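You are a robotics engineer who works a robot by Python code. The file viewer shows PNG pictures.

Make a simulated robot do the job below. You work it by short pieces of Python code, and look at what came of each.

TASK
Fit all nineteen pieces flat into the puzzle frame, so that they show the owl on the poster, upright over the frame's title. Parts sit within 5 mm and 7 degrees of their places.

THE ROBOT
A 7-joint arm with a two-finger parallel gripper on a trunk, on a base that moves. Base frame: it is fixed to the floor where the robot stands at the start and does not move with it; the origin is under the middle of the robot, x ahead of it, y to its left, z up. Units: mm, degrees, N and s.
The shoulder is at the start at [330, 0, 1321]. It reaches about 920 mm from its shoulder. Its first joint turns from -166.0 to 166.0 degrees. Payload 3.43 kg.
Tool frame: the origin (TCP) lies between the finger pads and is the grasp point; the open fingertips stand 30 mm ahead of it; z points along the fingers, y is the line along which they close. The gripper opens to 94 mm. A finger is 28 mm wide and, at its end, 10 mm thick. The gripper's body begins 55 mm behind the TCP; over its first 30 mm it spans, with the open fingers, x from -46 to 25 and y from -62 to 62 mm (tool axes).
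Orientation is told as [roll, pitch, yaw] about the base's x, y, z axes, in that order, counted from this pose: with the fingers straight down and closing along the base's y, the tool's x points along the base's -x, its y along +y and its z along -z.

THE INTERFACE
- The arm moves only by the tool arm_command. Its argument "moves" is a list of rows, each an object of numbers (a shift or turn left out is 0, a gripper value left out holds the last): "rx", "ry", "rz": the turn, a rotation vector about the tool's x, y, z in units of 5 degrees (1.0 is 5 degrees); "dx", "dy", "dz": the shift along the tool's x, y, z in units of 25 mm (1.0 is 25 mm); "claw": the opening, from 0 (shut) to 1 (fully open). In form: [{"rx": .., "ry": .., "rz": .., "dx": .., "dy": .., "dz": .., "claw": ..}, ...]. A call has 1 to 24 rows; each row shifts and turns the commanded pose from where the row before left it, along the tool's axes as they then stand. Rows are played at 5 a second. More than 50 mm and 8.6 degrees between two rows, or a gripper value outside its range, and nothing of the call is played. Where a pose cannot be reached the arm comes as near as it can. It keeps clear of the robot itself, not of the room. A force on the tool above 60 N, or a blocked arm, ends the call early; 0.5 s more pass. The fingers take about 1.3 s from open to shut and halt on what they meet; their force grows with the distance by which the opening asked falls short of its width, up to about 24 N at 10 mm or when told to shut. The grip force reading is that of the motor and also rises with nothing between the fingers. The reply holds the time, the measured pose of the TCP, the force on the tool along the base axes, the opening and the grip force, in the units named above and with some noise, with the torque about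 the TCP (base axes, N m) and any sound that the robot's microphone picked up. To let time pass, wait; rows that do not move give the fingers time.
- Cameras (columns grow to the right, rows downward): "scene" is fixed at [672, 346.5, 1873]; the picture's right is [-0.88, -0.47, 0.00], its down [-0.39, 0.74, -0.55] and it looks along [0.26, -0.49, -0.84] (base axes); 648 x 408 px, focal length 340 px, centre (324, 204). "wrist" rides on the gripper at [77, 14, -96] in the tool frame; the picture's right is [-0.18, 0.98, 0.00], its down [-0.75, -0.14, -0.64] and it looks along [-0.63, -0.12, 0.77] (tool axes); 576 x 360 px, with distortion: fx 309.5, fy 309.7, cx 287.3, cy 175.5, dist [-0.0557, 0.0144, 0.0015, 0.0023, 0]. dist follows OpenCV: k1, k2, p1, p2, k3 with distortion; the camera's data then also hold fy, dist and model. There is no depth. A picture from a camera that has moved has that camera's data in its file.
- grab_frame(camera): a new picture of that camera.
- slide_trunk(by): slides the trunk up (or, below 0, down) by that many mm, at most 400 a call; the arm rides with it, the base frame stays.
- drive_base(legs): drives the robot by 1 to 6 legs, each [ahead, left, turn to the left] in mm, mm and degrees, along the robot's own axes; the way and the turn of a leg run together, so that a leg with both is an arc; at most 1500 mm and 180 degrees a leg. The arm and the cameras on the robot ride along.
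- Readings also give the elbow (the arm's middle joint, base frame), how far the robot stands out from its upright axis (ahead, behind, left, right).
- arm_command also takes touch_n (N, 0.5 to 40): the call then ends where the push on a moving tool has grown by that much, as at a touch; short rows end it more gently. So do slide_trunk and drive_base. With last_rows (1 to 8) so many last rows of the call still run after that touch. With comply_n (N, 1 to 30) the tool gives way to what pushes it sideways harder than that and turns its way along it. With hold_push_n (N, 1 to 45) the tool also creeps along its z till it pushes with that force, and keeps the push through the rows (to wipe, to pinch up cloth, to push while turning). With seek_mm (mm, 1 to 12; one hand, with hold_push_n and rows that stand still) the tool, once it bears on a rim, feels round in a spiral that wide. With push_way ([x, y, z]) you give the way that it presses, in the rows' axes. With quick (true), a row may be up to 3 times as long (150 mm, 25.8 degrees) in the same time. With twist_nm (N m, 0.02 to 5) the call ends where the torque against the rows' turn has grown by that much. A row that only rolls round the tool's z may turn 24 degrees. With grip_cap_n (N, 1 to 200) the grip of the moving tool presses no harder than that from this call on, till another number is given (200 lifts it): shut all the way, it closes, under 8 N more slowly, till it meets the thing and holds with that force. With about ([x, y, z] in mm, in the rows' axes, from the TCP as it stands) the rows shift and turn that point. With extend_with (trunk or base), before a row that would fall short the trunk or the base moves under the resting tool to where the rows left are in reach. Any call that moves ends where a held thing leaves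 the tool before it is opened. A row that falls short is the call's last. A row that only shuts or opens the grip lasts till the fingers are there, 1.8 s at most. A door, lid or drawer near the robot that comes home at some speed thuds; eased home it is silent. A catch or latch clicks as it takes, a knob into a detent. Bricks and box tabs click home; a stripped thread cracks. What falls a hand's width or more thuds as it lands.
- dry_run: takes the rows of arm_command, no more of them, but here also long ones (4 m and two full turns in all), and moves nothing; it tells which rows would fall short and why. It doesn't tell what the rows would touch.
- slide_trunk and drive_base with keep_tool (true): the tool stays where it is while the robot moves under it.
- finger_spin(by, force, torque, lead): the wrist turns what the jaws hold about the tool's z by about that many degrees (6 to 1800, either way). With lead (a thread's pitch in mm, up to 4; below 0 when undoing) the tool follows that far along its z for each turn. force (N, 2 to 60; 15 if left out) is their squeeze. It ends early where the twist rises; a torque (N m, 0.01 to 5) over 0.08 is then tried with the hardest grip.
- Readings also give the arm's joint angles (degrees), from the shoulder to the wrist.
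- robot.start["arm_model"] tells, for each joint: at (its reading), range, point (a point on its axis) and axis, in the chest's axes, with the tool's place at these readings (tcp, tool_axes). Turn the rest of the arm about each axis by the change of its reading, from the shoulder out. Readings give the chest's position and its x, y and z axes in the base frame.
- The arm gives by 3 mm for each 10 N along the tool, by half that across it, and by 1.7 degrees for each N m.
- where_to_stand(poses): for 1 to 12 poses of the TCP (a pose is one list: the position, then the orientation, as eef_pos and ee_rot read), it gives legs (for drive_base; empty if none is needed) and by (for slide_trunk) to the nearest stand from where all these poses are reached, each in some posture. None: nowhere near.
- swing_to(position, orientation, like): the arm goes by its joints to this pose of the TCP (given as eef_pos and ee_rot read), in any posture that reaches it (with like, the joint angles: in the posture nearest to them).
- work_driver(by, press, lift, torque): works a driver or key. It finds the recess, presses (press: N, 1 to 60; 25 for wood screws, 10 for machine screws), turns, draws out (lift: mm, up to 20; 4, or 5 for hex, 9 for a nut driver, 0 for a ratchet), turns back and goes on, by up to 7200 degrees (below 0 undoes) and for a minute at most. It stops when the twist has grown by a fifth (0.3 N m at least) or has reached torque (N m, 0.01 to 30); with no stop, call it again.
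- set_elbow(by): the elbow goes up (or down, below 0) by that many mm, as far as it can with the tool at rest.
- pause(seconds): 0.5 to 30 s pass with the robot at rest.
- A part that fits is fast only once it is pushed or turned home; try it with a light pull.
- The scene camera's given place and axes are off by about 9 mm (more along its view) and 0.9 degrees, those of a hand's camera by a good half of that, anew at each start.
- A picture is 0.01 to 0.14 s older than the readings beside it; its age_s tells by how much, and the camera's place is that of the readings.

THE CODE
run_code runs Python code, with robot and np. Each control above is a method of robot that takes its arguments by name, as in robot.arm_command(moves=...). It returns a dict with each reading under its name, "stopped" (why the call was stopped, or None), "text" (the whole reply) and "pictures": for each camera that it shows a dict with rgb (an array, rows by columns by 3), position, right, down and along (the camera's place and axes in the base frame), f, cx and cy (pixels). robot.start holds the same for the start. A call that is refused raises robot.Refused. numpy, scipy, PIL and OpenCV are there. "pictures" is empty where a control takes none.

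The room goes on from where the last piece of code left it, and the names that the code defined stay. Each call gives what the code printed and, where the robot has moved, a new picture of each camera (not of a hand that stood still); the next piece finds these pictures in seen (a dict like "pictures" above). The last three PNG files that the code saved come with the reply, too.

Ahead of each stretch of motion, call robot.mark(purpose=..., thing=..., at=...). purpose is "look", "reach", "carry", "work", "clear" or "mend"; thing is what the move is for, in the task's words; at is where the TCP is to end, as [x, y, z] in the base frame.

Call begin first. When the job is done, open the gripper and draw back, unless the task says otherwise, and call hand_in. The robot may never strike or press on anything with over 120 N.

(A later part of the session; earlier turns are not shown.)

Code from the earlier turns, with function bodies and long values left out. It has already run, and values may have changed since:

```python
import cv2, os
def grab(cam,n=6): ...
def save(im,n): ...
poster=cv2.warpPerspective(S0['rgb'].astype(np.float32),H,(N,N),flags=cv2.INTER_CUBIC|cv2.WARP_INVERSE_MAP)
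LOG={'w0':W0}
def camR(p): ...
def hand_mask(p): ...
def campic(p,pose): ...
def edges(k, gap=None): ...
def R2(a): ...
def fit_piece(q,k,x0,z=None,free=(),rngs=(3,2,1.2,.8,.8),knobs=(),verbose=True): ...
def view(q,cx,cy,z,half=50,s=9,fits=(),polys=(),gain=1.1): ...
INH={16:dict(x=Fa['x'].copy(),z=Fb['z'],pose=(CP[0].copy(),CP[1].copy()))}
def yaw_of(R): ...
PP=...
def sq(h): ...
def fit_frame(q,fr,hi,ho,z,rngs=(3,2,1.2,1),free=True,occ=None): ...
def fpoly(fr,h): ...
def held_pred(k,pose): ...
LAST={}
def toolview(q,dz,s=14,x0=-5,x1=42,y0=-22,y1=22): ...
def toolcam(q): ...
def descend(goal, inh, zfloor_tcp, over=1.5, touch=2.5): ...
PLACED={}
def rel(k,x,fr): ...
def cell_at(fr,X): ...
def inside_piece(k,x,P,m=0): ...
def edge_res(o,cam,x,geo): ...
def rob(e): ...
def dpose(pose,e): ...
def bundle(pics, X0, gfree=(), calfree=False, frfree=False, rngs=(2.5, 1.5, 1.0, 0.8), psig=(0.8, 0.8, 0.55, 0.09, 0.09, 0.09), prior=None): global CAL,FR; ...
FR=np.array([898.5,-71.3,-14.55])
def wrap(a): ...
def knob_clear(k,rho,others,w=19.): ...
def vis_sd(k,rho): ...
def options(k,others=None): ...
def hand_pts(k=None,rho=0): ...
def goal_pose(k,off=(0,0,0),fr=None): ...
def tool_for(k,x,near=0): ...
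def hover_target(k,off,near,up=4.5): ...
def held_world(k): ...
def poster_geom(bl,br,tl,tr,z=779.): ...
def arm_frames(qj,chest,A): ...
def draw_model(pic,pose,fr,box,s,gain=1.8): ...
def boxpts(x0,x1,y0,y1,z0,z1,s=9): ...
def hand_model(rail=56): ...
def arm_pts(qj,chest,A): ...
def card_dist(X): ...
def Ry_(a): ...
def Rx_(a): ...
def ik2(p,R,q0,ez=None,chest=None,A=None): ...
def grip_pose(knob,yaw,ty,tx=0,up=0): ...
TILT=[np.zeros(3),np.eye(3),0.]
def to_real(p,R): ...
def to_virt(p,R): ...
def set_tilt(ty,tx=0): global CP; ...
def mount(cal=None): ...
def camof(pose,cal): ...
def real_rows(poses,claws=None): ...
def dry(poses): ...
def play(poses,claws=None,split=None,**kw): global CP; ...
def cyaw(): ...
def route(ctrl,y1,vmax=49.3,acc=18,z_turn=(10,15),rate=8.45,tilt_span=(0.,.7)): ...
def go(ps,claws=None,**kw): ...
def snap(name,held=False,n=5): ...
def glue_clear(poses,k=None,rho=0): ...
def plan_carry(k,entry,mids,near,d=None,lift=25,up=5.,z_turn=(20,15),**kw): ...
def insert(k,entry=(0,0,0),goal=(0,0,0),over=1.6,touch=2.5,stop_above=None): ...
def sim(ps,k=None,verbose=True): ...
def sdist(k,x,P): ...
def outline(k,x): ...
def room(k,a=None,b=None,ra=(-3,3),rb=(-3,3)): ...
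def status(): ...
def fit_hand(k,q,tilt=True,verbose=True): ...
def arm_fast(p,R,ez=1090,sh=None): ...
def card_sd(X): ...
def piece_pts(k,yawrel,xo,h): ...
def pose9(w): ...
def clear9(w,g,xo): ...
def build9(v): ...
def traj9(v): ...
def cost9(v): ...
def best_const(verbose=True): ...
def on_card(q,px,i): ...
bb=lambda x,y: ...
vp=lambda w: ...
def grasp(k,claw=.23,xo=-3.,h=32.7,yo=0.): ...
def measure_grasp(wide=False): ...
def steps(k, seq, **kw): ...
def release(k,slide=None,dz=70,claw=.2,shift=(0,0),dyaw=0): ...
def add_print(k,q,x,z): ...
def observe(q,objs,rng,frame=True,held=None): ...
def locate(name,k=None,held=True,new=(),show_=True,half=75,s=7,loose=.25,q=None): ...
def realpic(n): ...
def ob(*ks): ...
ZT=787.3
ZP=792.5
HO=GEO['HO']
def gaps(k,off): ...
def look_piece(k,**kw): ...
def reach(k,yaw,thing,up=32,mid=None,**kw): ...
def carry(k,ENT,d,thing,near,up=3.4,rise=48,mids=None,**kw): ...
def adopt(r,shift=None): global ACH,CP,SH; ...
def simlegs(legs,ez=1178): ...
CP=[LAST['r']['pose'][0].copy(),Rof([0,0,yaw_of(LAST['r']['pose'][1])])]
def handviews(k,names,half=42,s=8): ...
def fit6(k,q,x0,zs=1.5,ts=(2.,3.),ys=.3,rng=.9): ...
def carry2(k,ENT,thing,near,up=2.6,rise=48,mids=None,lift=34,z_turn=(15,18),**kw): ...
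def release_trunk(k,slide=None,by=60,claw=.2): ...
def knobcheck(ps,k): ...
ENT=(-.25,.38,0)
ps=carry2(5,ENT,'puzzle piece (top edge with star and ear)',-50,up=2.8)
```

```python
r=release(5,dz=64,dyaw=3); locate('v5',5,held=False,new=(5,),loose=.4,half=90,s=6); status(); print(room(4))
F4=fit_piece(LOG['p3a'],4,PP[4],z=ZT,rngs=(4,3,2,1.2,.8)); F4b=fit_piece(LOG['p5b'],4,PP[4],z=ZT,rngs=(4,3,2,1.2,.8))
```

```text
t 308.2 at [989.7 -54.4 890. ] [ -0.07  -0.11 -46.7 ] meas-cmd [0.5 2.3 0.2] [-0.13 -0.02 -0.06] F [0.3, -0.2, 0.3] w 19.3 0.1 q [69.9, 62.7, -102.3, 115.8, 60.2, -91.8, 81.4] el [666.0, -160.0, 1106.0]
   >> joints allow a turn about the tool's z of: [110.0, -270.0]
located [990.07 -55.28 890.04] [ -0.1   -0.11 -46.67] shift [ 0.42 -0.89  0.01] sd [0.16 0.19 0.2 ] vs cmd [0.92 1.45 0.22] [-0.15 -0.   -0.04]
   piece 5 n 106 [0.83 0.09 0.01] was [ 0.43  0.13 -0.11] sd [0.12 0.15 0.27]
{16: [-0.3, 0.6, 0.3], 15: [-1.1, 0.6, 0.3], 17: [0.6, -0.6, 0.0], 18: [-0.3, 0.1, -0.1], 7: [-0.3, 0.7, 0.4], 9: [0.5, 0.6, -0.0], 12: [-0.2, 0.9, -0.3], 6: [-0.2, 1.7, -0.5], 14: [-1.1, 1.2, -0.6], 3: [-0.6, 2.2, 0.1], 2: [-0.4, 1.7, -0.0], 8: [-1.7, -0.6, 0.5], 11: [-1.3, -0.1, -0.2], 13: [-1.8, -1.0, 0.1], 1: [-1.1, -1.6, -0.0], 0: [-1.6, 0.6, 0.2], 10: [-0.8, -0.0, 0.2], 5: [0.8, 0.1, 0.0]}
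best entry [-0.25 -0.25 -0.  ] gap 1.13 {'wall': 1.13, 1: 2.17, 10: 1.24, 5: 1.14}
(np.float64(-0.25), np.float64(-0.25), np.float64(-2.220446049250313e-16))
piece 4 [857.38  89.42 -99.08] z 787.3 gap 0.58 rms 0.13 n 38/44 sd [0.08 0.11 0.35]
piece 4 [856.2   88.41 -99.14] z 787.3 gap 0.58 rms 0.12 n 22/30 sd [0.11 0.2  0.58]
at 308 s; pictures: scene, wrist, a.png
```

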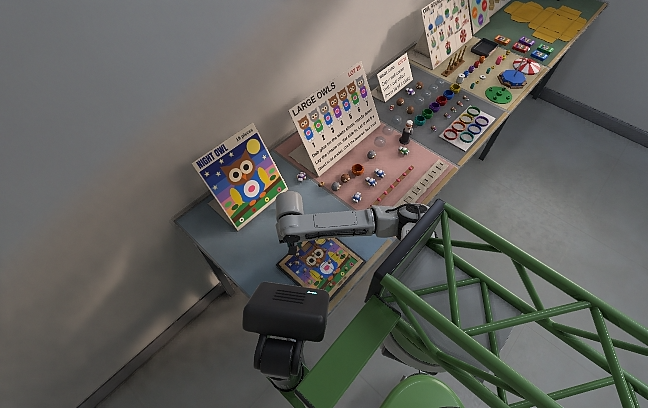

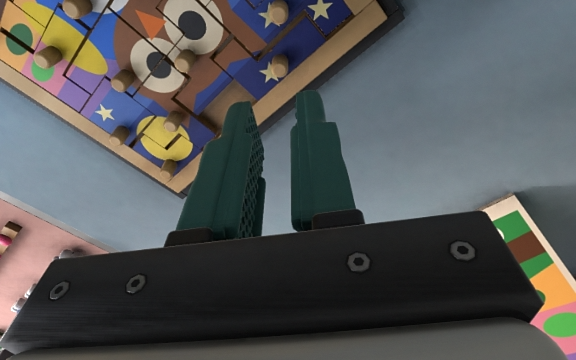

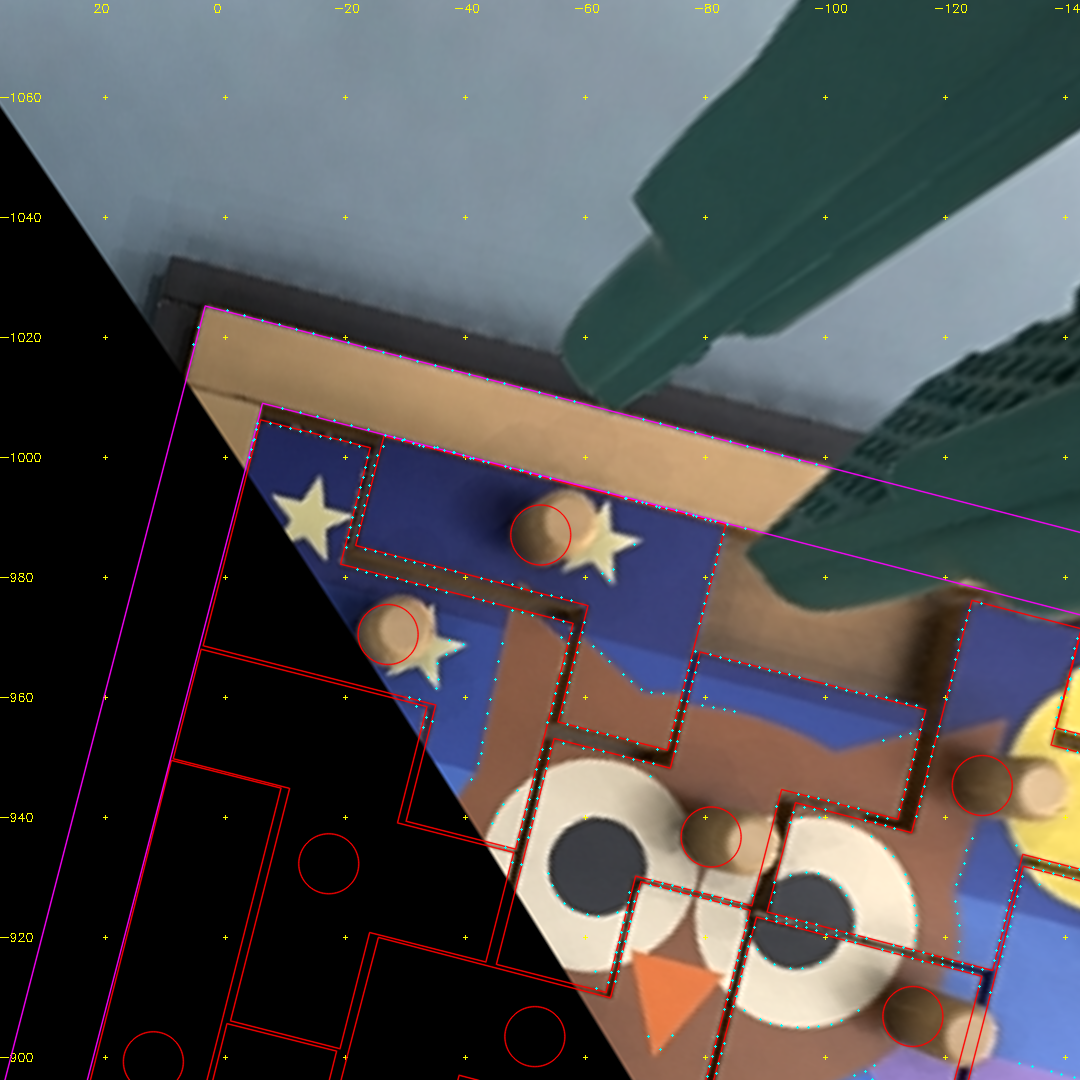

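```python
PP[4]=(857.,89.,-99.1); DF=np.array([0.,1.,.2]); ps=reach(4,-40,'last puzzle piece (top edge, two cells)'); o=sim(ps)
assert o[:,5].max()<1 and o[:,4].min()>70
r=go(ps,[.23]*len(ps)); look_piece(4)
```

```text
7 rows, max step 45.3 mm 1.58 deg: every row is in reach
min clearances [234. 309. 588.  33. 158.] ik 0.0 q7 91.0
hand-card  234  258  295  328  356  362  358
 arm-card  309  332  365  396  423  427  421
     glue  588  588  589  595  605  614  616
 hand low   81   82   83   78   66   45   33
  arm low  233  228  214  193  171  160  158
       ik    0    0    0    0    0    0    0
       q7   82   84   87   90   92   91   91
  elbow z 1102 1098 1085 1064 1041 1029 1027
t 310.1 at [859.3  89.6 841.8] [ -0.22  -0.19 -40.22] meas-cmd [ 0.   3.5 -0.5] [-0.29 -0.   -0.22] F [0.9, 0.5, 0.8] w 21.4 0.1 q [79.6, 55.4, -130.1, 138.6, 39.0, -94.6, 96.4] el [602.0, -136.0, 1050.0]
   >> joints allow a turn about the tool's z of: [100.0, -300.0]
piece 4 [856.55  89.81 -99.21] z 787.3 gap 0.58 rms 0.10 n 35/40 sd [0.08 0.09 0.34]
piece at [856.55  89.72 -99.06] dz 0.28 offset [-2.79  0.17] above 54.8 rho 58.84
at 310 s; pictures: scene, wrist, a.png
```

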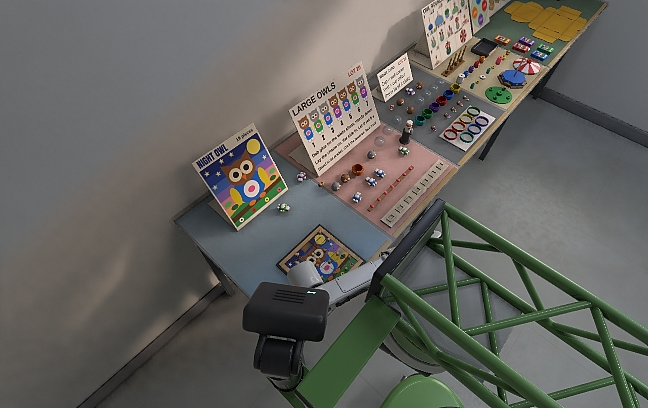

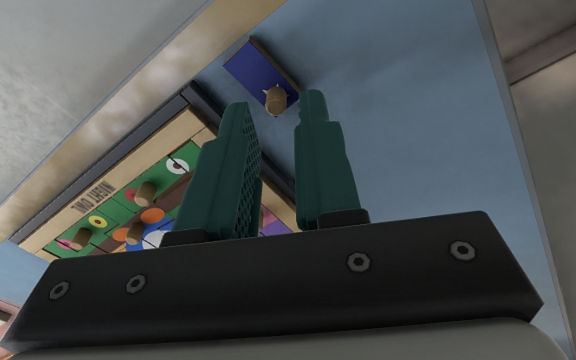

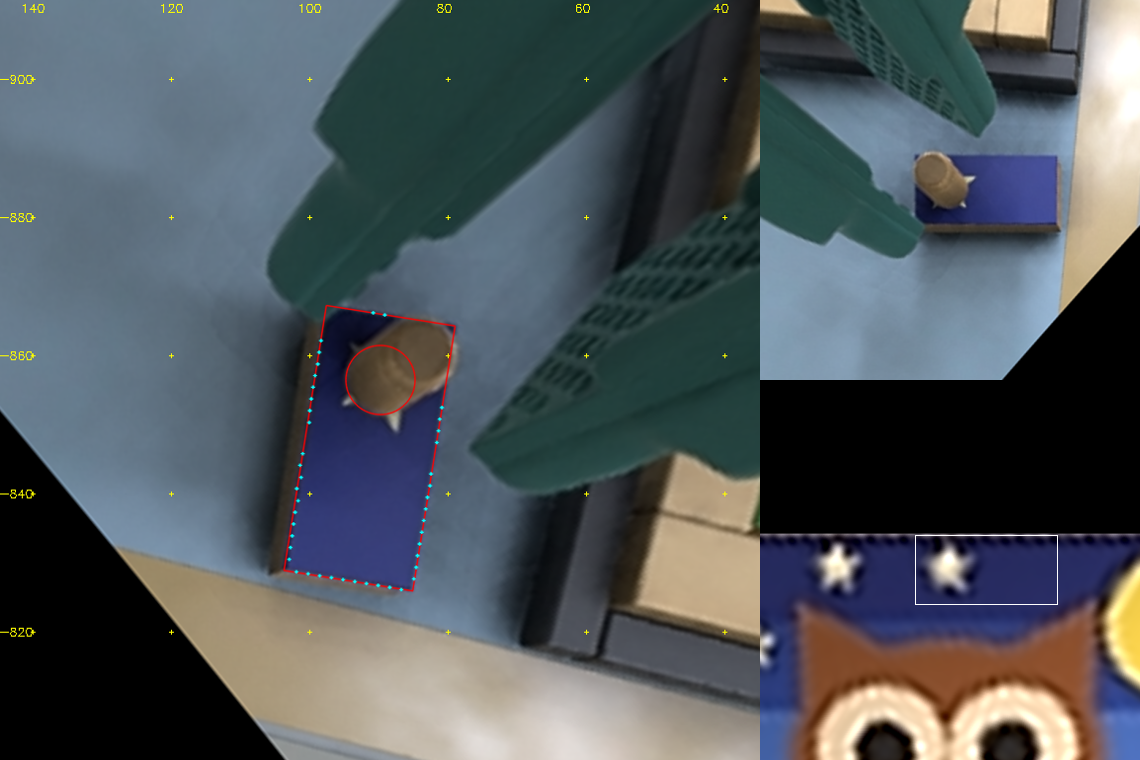

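```python
ims=[]
x=LAST['pk']; y=yaw_of(LAST['vis'][1]); c=x[:2]-R2(y)@np.array([-2.,0])
fing=[(c+R2(y)@np.array(a),c+R2(y)@np.array(b)) for s_ in(1,-1) for a,b in(((-14,9.5*s_),(14,9.5*s_)),((14,9.5*s_),(14,19.5*s_)),((14,19.5*s_),(-14,19.5*s_)),((-14,19.5*s_),(-14,9.5*s_)))]
for n in ('p4a','p5b','p3a'):
    ims.append(view(LOG[n],850,70,787.,40,6.5,[],[(fing,(255,255,0)),(fpoly(FR,HO),(255,0,255))],gain=1.6))
save(np.hstack(ims),'a.png')
```

```text
at 310 s; pictures: a.png
```

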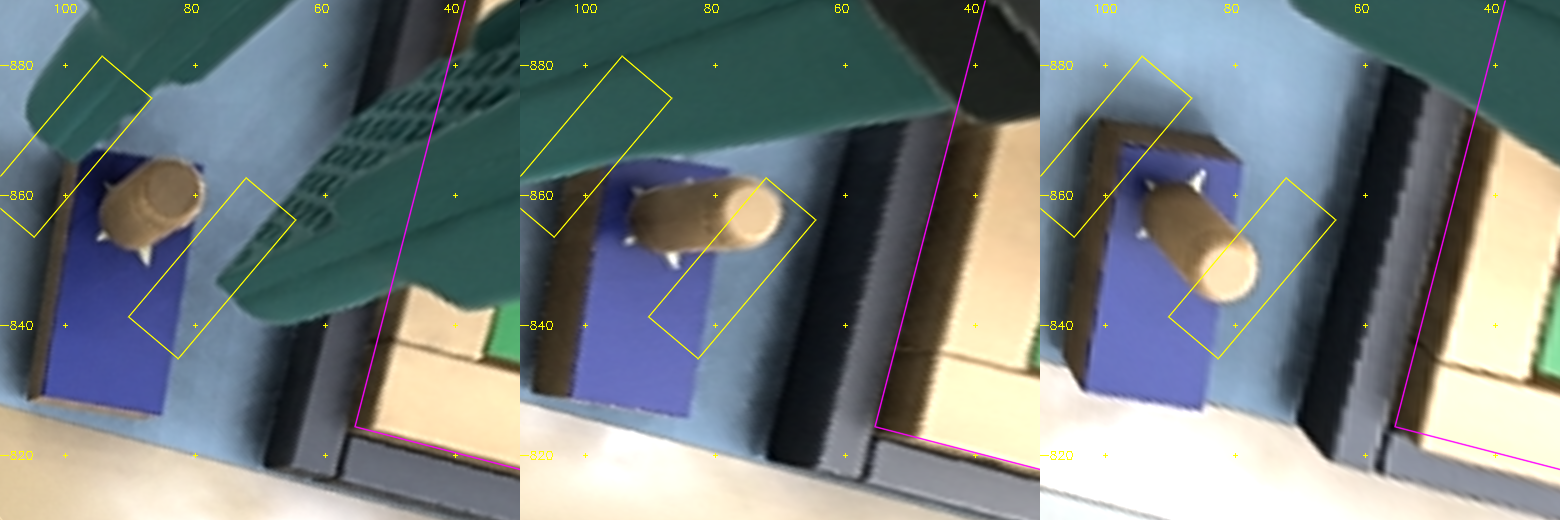

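```python
r=grasp(4,xo=-3.3,claw=.23); print(gaps(4,(-.3,-.7,0)))
```

```text
t 312.6 at [858.3  85.8 819.6] [ -0.31  -0.12 -40.2 ] meas-cmd [-0.7  1.7 -0.6] [-0.31  0.11 -0.2 ] F [1.0, 0.5, 0.8] w 9.2 23.7 q [80.4, 54.8, -132.6, 135.5, 36.9, -91.6, 95.1] el [597.0, -133.0, 1045.0]
   >> mean force: [0.06, 0.31, 0.32]
   >> joints allow a turn about the tool's z of: [120.0, -290.0]
piece 4 [ -3.37  -0.19 -58.8 ] z -32.7 gap 0.58 rms 0.13 n 25/25 sd [0.15 0.23 0.66]
in hand [ -3.37  -0.19 -58.8   32.74] expected yaw -58.84 heights [32.7  32.28 35.28]
{'wall': 1.182, 15: 47.088, 17: 20.653, 18: 40.862, 14: 81.336, 11: 41.722, 13: 30.929, 1: 1.719, 0: 22.212, 10: 1.193, 5: 1.588}
at 313 s; pictures: scene, wrist, a.png
```

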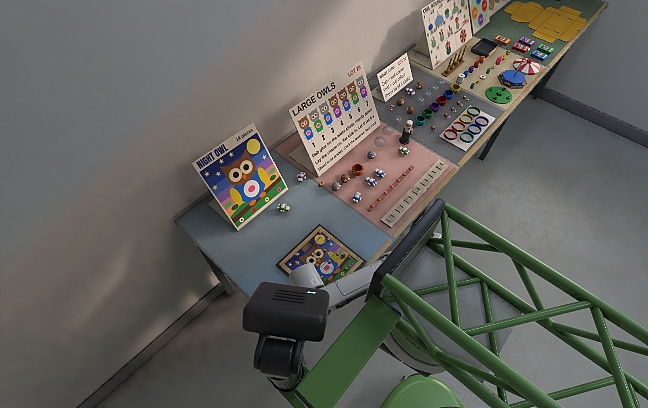

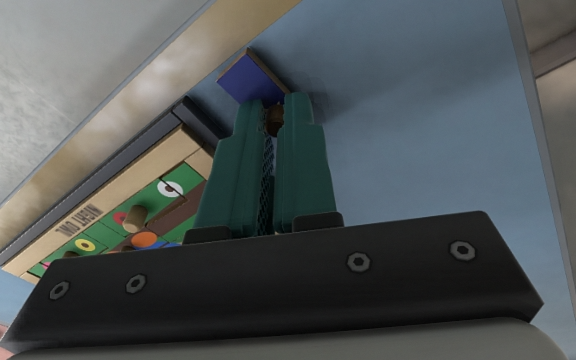

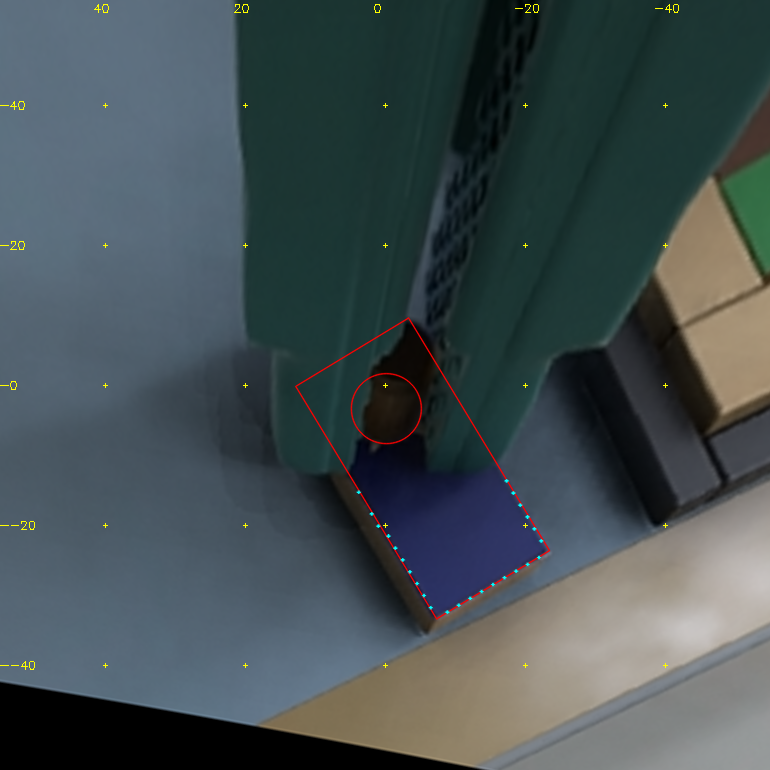

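```python
INH[4][:]=[-3.4,-.08,-59.05,32.7]; DF=np.array([0.4,1.0,.4]); ENT=(-.3,-.7,0); ps=carry2(4,ENT,'last puzzle piece (top edge, two cells)',45,up=2.8,lift=40); assert knobcheck(ps,4)>=6
o=sim(ps,4,verbose=False); assert o[:,5].max()<1
r=go(ps,split=LAST['split']); locate('h4',4,half=55,s=9,loose=.3)
```

```text
20 rows, max step 18.7 mm 8.29 deg: every row is in reach
min clearances [208. 277. 590.  12. 182.] ik 0.0 q7 -8.0 yaw 45 20 15
knob clearance [49, 45, 37, 28, 24, 26, 30, 32, 34, 34, 33, 31, 28, 14, 10, 10, 10, 10, 10, 10]
t 316.9 at [977.5 -88.1 835.1] [-0.26  0.16 44.63] meas-cmd [-0.3  2.2 -0.5] [-0.3  -0.07  0.09] F [0.8, 0.6, -0.8] w 9.2 23.8 q [67.1, 76.4, -119.8, 109.4, 65.3, -68.0, -7.3] el [678.0, -186.0, 1176.0]
   >> joints allow a turn about the tool's z of: [220.0, -170.0]
located [978.74 -88.68 835.23] [-0.24  0.13 44.62] shift [ 1.25 -0.58  0.17] sd [0.11 0.13 0.13] vs cmd [ 0.99  1.6  -0.34] [-0.27 -0.07  0.08]
   in hand now [ -3.37  -0.2  -59.31] 6dof [ -3.41  -0.14 -59.21  32.65   0.02   0.1 ] was [ -3.4   -0.08 -59.05  32.7 ]
   held piece vs slot [ 0.2  -0.11  0.08] top above placed tops 10.0
at 317 s; pictures: scene, wrist, a.png
```

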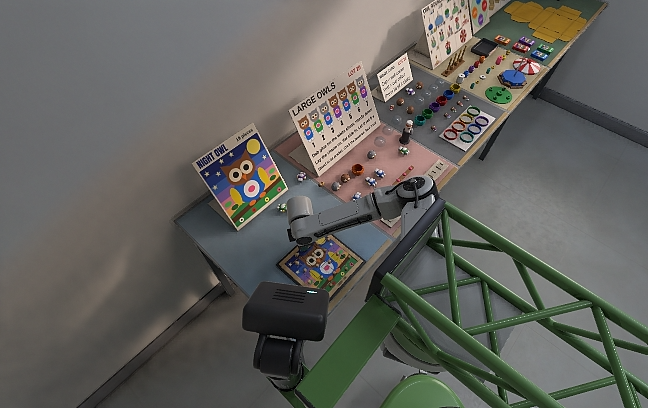

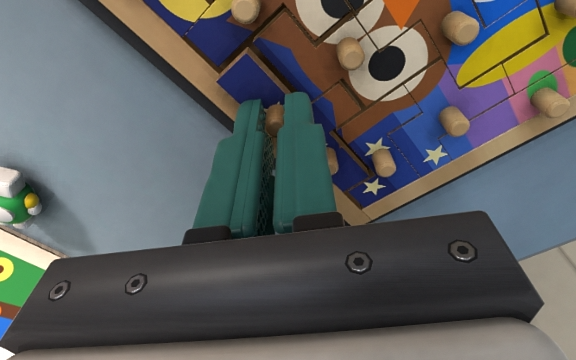

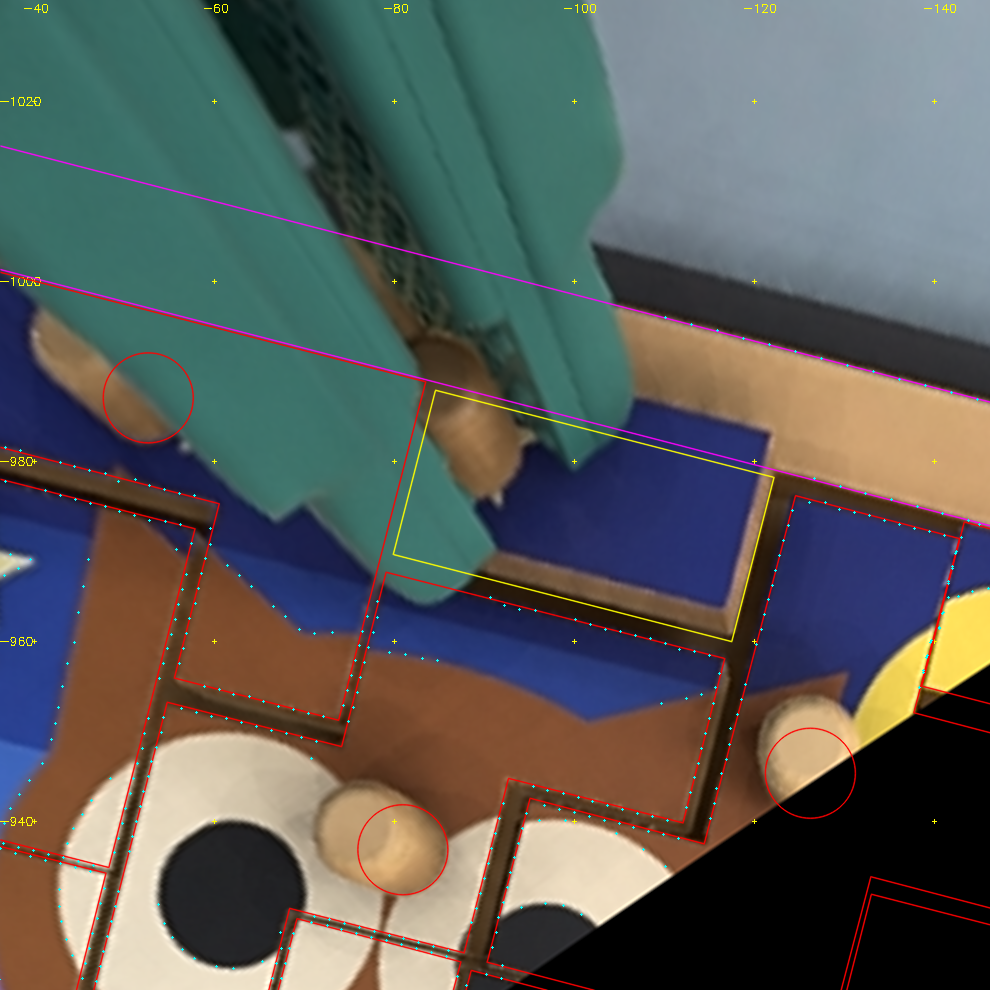

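```python
INH[4][:3]=[-3.4,-.12,-59.2]
r=steps(4,[(-.35,-.4,0,9.6),(-.35,-.4,0,8.8),(-.35,-.4,0,7.6),(-.35,-.4,0,6.1),(-.35,-.4,0,4.2),(-.35,-.4,0,2.2),(-.35,-.4,0,1),(-.35,-.4,0,0),(-.35,-.4,0,-.8),(-.35,-.4,0,-1.6)],touch_n=2.5); locate('d4',4,half=55,s=9,loose=.4)
```

```text
t 319.7 at [977.3 -88.  824.4] [-0.19  0.2  44.6 ] meas-cmd [0.1 2.5 0.4] [-0.28  0.01 -0.02] F [-0.3, 0.2, 0.6] w 9.2 23.9 q [67.0, 75.4, -120.5, 108.3, 64.5, -67.4, -7.7] el [680.0, -189.0, 1172.0]
   >> joints allow a turn about the tool's z of: [220.0, -170.0]
STOPPED stopped in row 10: the force on the tool changed by as much as was asked; the commanded po (of 10)
located [977.6  -89.54 825.04] [-0.21  0.2  44.6 ] shift [ 0.32 -1.54  0.66] sd [0.11 0.14 0.13] vs cmd [0.44 1.   0.66] [-0.29 -0.01 -0.01]
   in hand now [ -3.29  -0.25 -59.51] 6dof [ -3.39  -0.12 -59.37  32.67   0.03   0.62] was [ -3.4   -0.12 -59.2   32.7 ]
   held piece vs slot [-0.69 -1.27 -0.09] top above placed tops -0.2
at 320 s; pictures: scene, wrist, a.png
```

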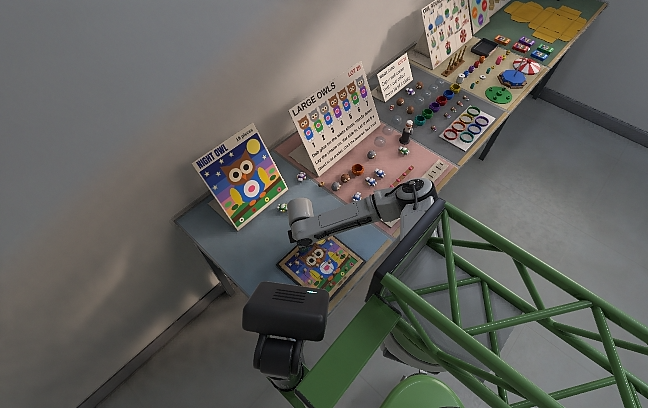

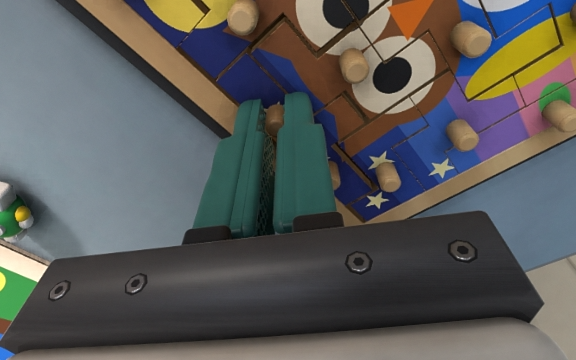

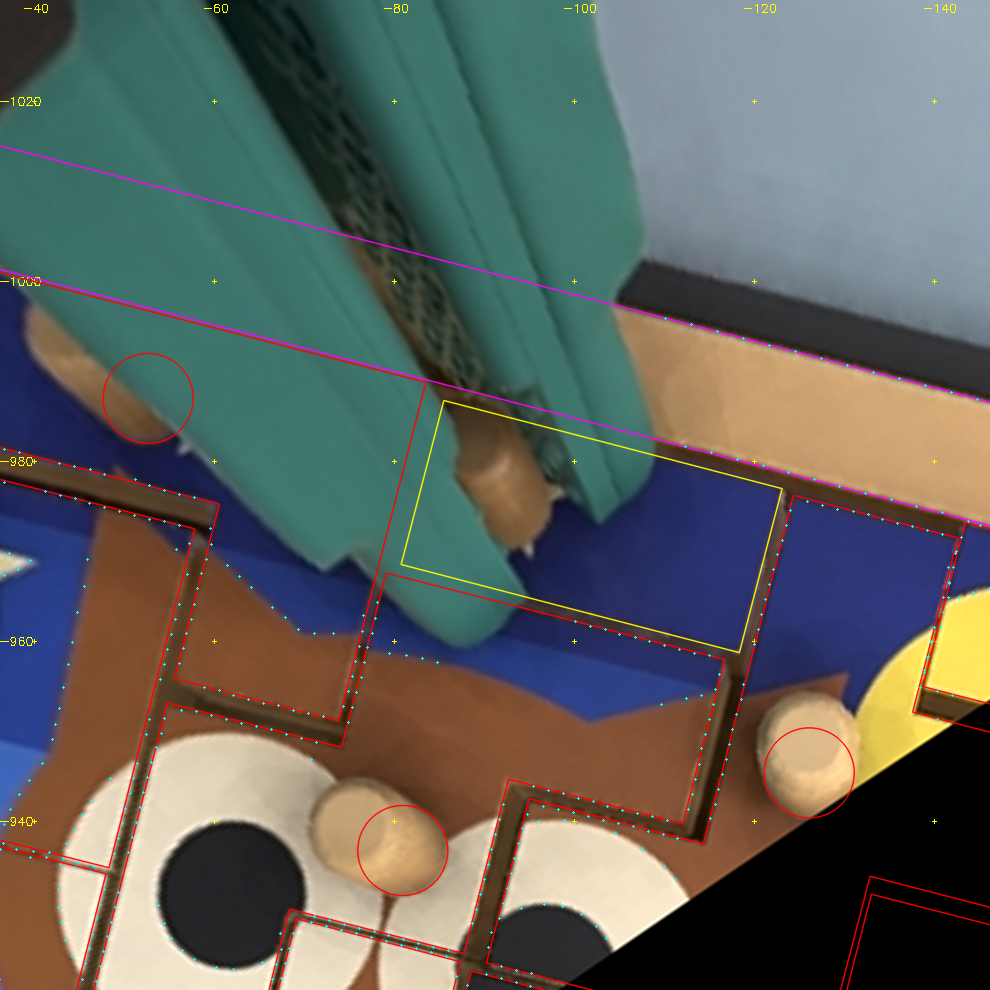

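```python
PLACED[4]=held_world(4); yaw=75.5; p=CP[0].copy(); Q_=CP[1]
end=np.r_[FR[:2]-R2(yaw)@[88,12],965.]
ps=route([p,p+[0,0,45],(p+end)/2+[0,0,35],end],yaw,z_turn=(30,0)); ps=[(p,Q_),(p+[0,0,5],Q_)]+[x for x in ps if x[0][2]>p[2]+9]
cl=[.2 if x[0][2]<p[2]+45 else 1. for x in ps]
print(np.array([np.r_[a,yaw_of(R),c] for (a,R),c in zip(ps,cl)]).round(1)); dry(ps); o=sim(ps,verbose=False); print(o.min(0).round()); assert o[:,5].max()<1
robot.mark(purpose='clear',thing='finished owl puzzle',at=list(end))
r=go(ps+[ps[-1]]*2,cl+[1,1])
```

```text
[[ 977.2  -90.5  824.4   44.6    0.2]
 [ 977.2  -90.5  829.4   44.6    0.2]
 [ 977.2  -90.5  836.1   44.6    0.2]
 [ 973.8  -93.1  865.3   44.6    0.2]
 [ 958.2 -105.2  895.    49.     1. ]
 [ 938.2 -120.7  920.5   56.4    1. ]
 [ 916.  -137.9  942.7   63.7    1. ]
 [ 896.2 -153.2  958.8   71.1    1. ]
 [ 888.4 -159.3  965.    75.5    1. ]]
9 rows, max step 35.9 mm 7.35 deg: every row is in reach
[ 206.  272.  521.   15.  207.    0.  -48. 1171.]
t 322.2 at [ 887.7 -156.1  965.3] [-0.09  0.03 75.59] meas-cmd [-0.7  3.1  0.3] [-0.05 -0.08  0.09] F [-0.3, -0.1, 0.4] w 94.0 0.0 q [84.6, 94.2, -113.1, 126.1, 79.3, -68.9, -46.7] el [568.0, -212.0, 1296.0]
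   >> mean force: [-0.07, 0.23, 0.36]
   >> joints allow a turn about the tool's z of: [230.0, -120.0]
at 322 s; pictures: scene, wrist
```

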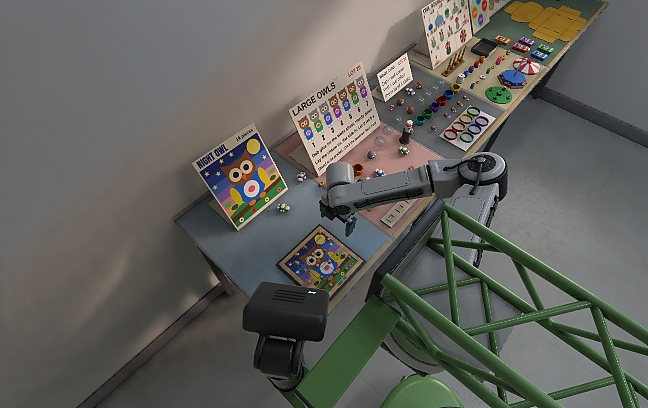

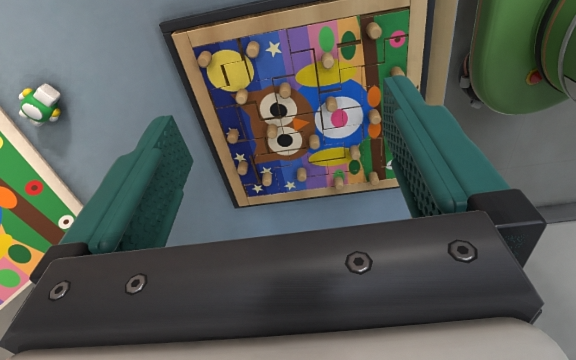

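```python
p=grab('wrist',9); q=campic(p,LAST['r']['pose']); M=np.zeros(p['rgb'].shape[:2],np.uint8)
cv2.fillPoly(M,[np.array([(380,70),(402,70),(480,140),(576,230),(576,360),(0,360),(0,280),(150,112),(178,112),(197,160),(170,240),(412,213),(392,170)],np.int32)],1)
hm=hand_mask(p); print(hm.dtype,hm.shape,hm[350,280],hm[10,280]); q['mask']=(M>0).astype(hm.dtype) if hm[350,280] else (M==0).astype(hm.dtype); q['X']=list(TILT)
before={j:x.copy() for j,x in PLACED.items()}
locate('final',4,held=False,show_=False,loose=.6,q=q); qq=LOG['final']
for j in sorted(PLACED):
    o_=rel(j,PLACED[j],FR); print(j,o_.round(1),'dist %.1f'%np.hypot(*o_[:2]),'moved since last seen %.1f'%np.linalg.norm((PLACED[j]-before[j])[:2]))
print(len(PLACED))
s=3.6; n=int(220*s); A,B_=np.meshgrid((110-np.arange(n)/s),(110-np.arange(n)/s),indexing='ij'); Pw=np.c_[FR[:2]+np.c_[A.ravel(),B_.ravel()]@R2(FR[2]).T,np.full(n*n,ZP)]
K=np.array([[309.5,0,287.3],[0,309.7,175.5],[0,0,1]]); dist=np.array([-0.0557,0.0144,0.0015,0.0023,0])
px=cv2.projectPoints((Pw-qq['position'])@camR(qq),np.zeros(3),np.zeros(3),K,dist)[0][:,0].astype(np.float32).reshape(n,n,2)
im=cv2.remap(np.clip(qq['rgb']*1.25,0,255).astype(np.uint8),px[...,0],px[...,1],cv2.INTER_CUBIC)
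ref=np.full((n,n,3),200,np.uint8); m=int(180*s); o0=int(20*s); ref[o0:o0+m,o0:o0+m]=cv2.resize(np.clip(poster*1.4,0,255).astype(np.uint8)[:900,:900],(m,m))
save(np.hstack([im,ref]),'a.png')
sc=robot.grab_frame(camera='scene')['pictures']['scene']['rgb']; s0=robot.start['pictures']['scene']['rgb']
save(np.hstack([cv2.resize(x[30:330,160:470].astype(np.uint8),None,fx=2.6,fy=2.6,interpolation=cv2.INTER_CUBIC) for x in(s0,sc)]),'b.png')
```

```text
uint8 (360, 576) 255 0
located [ 888.34 -157.5   965.02] [-0.11  0.01 75.58] shift [ 0.68 -1.36 -0.26] sd [0.25 0.21 0.15] vs cmd [-0.05  1.77  0.02] [-0.04 -0.1   0.08]
   piece 16 n 64 [-0.17  0.75  0.1 ] was [-0.62  0.5   0.26] sd [0.17 0.22 0.41]
   piece 17 n 65 [ 0.66 -0.23 -0.02] was [ 0.74 -0.78  0.03] sd [0.21 0.21 0.5 ]
   piece 18 n 96 [-0.25  0.33 -0.2 ] was [-0.48  0.24 -0.22] sd [0.13 0.16 0.3 ]
   piece 7 n 57 [-0.14  0.71  0.62] was [-0.4   0.68  0.45] sd [0.37 0.2  0.47]
   piece 6 n 78 [-0.46  1.68 -0.45] was [-0.16  1.66 -0.5 ] sd [0.11 0.16 0.23]
   piece 14 n 69 [-1.1   1.57 -0.44] was [-1.15  1.17 -0.64] sd [0.19 0.18 0.47]
   piece 2 n 77 [-0.69  1.67 -0.08] was [-0.41  1.74 -0.02] sd [0.22 0.18 0.36]
   piece 11 n 139 [-1.27  0.18 -0.26] was [-1.38 -0.09 -0.18] sd [0.09 0.12 0.16]
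   piece 13 n 99 [-1.71 -0.72  0.23] was [-1.83 -1.04  0.12] sd [0.12 0.14 0.29]
   piece 1 n 122 [-1.17 -1.46 -0.22] was [-1.14 -1.54 -0.02] sd [0.15 0.14 0.28]
   piece 10 n 103 [-0.61  0.12  0.35] was [-0.81  0.02  0.19] sd [0.12 0.16 0.27]
0 [-1.5  0.9  0.3] dist 1.7 moved since last seen 0.2
1 [-1.2 -1.5 -0.2] dist 1.9 moved since last seen 0.1
2 [-0.7  1.7 -0.1] dist 1.8 moved since last seen 0.3
3 [-0.5  2.2  0.1] dist 2.3 moved since last seen 0.1
4 [-0.6 -1.3 -0.1] dist 1.4 moved since last seen 0.1
5 [0.8 0.1 0.1] dist 0.8 moved since last seen 0.2
6 [-0.5  1.7 -0.4] dist 1.7 moved since last seen 0.3
7 [-0.1  0.7  0.6] dist 0.7 moved since last seen 0.3
8 [-1.7 -0.4  0.6] dist 1.7 moved since last seen 0.2
9 [ 0.4  0.8 -0. ] dist 0.9 moved since last seen 0.2
10 [-0.6  0.1  0.4] dist 0.6 moved since last seen 0.2
11 [-1.3  0.2 -0.3] dist 1.3 moved since last seen 0.3
12 [-0.3  0.9 -0.3] dist 0.9 moved since last seen 0.0
13 [-1.7 -0.7  0.2] dist 1.9 moved since last seen 0.3
14 [-1.1  1.6 -0.4] dist 1.9 moved since last seen 0.4
15 [-1.   0.8  0.3] dist 1.3 moved since last seen 0.2
16 [-0.2  0.7  0.1] dist 0.8 moved since last seen 0.5
17 [ 0.7 -0.2 -0. ] dist 0.7 moved since last seen 0.6
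18 [-0.3  0.3 -0.2] dist 0.4 moved since last seen 0.2
19
at 322 s; pictures: a.png, b.png
```

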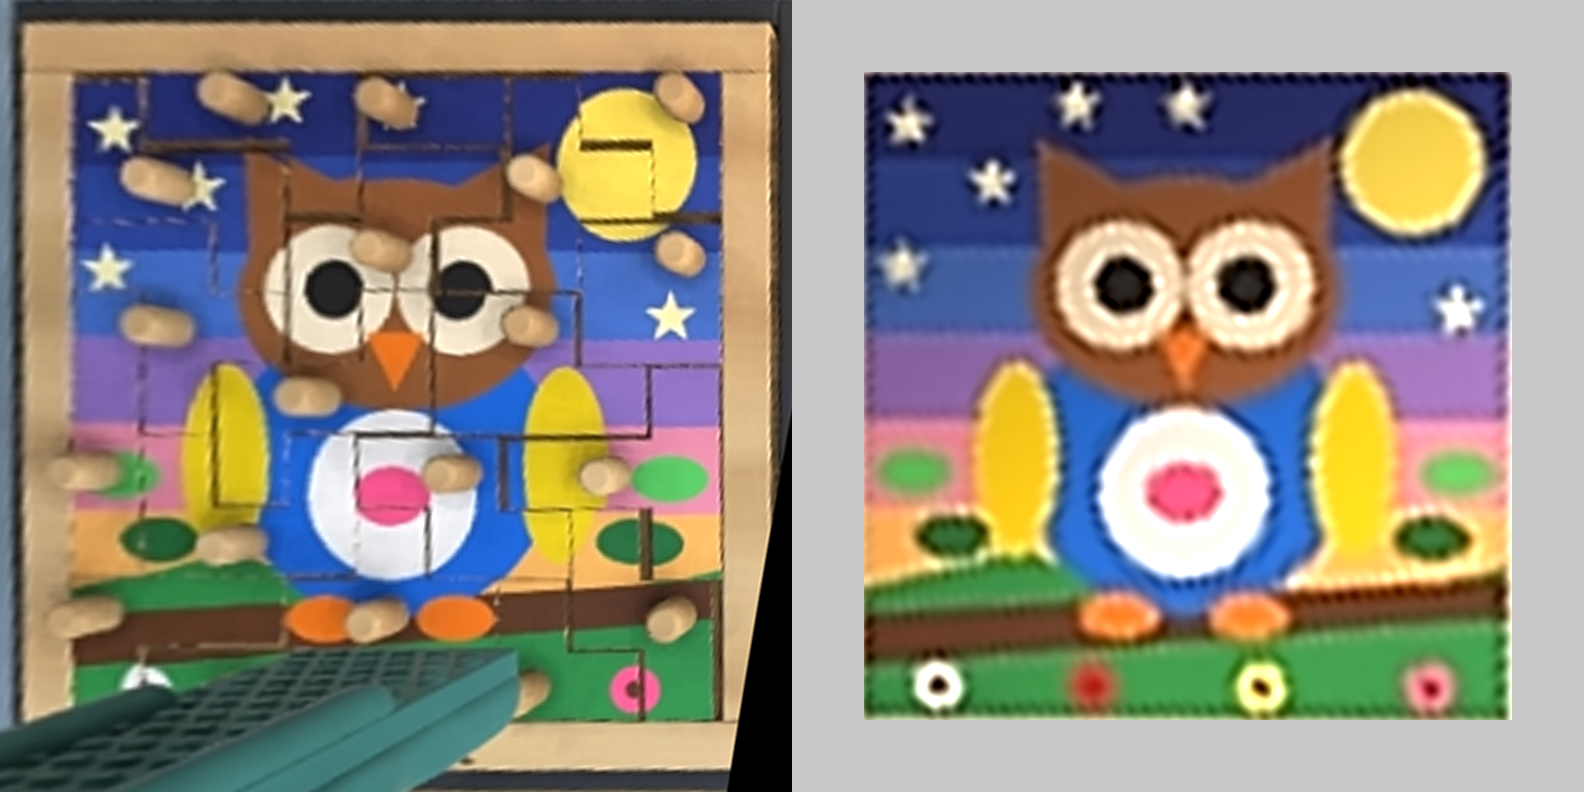

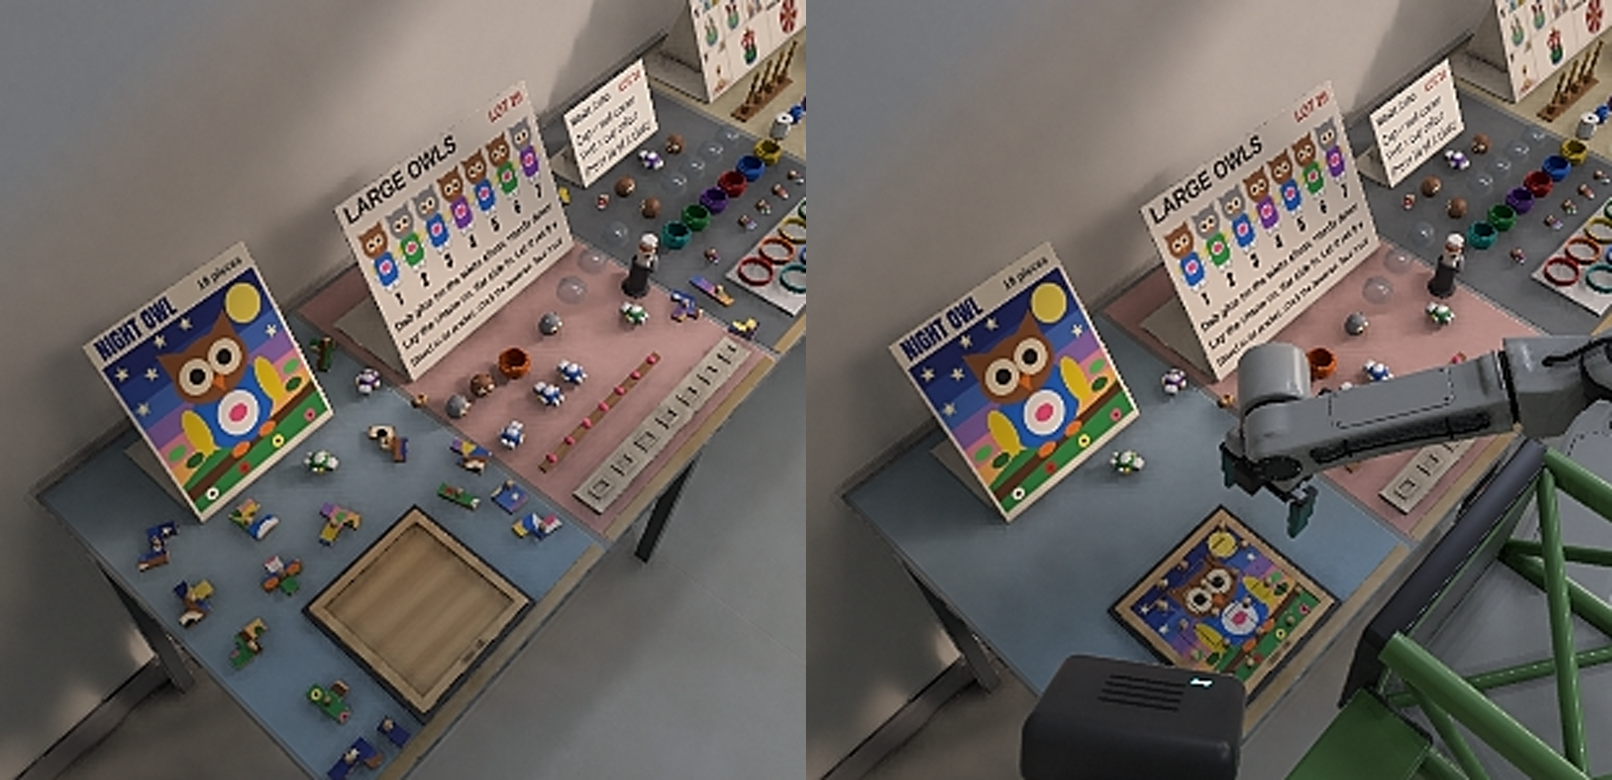

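Request:
hand_in()

```text
Handed in.
```

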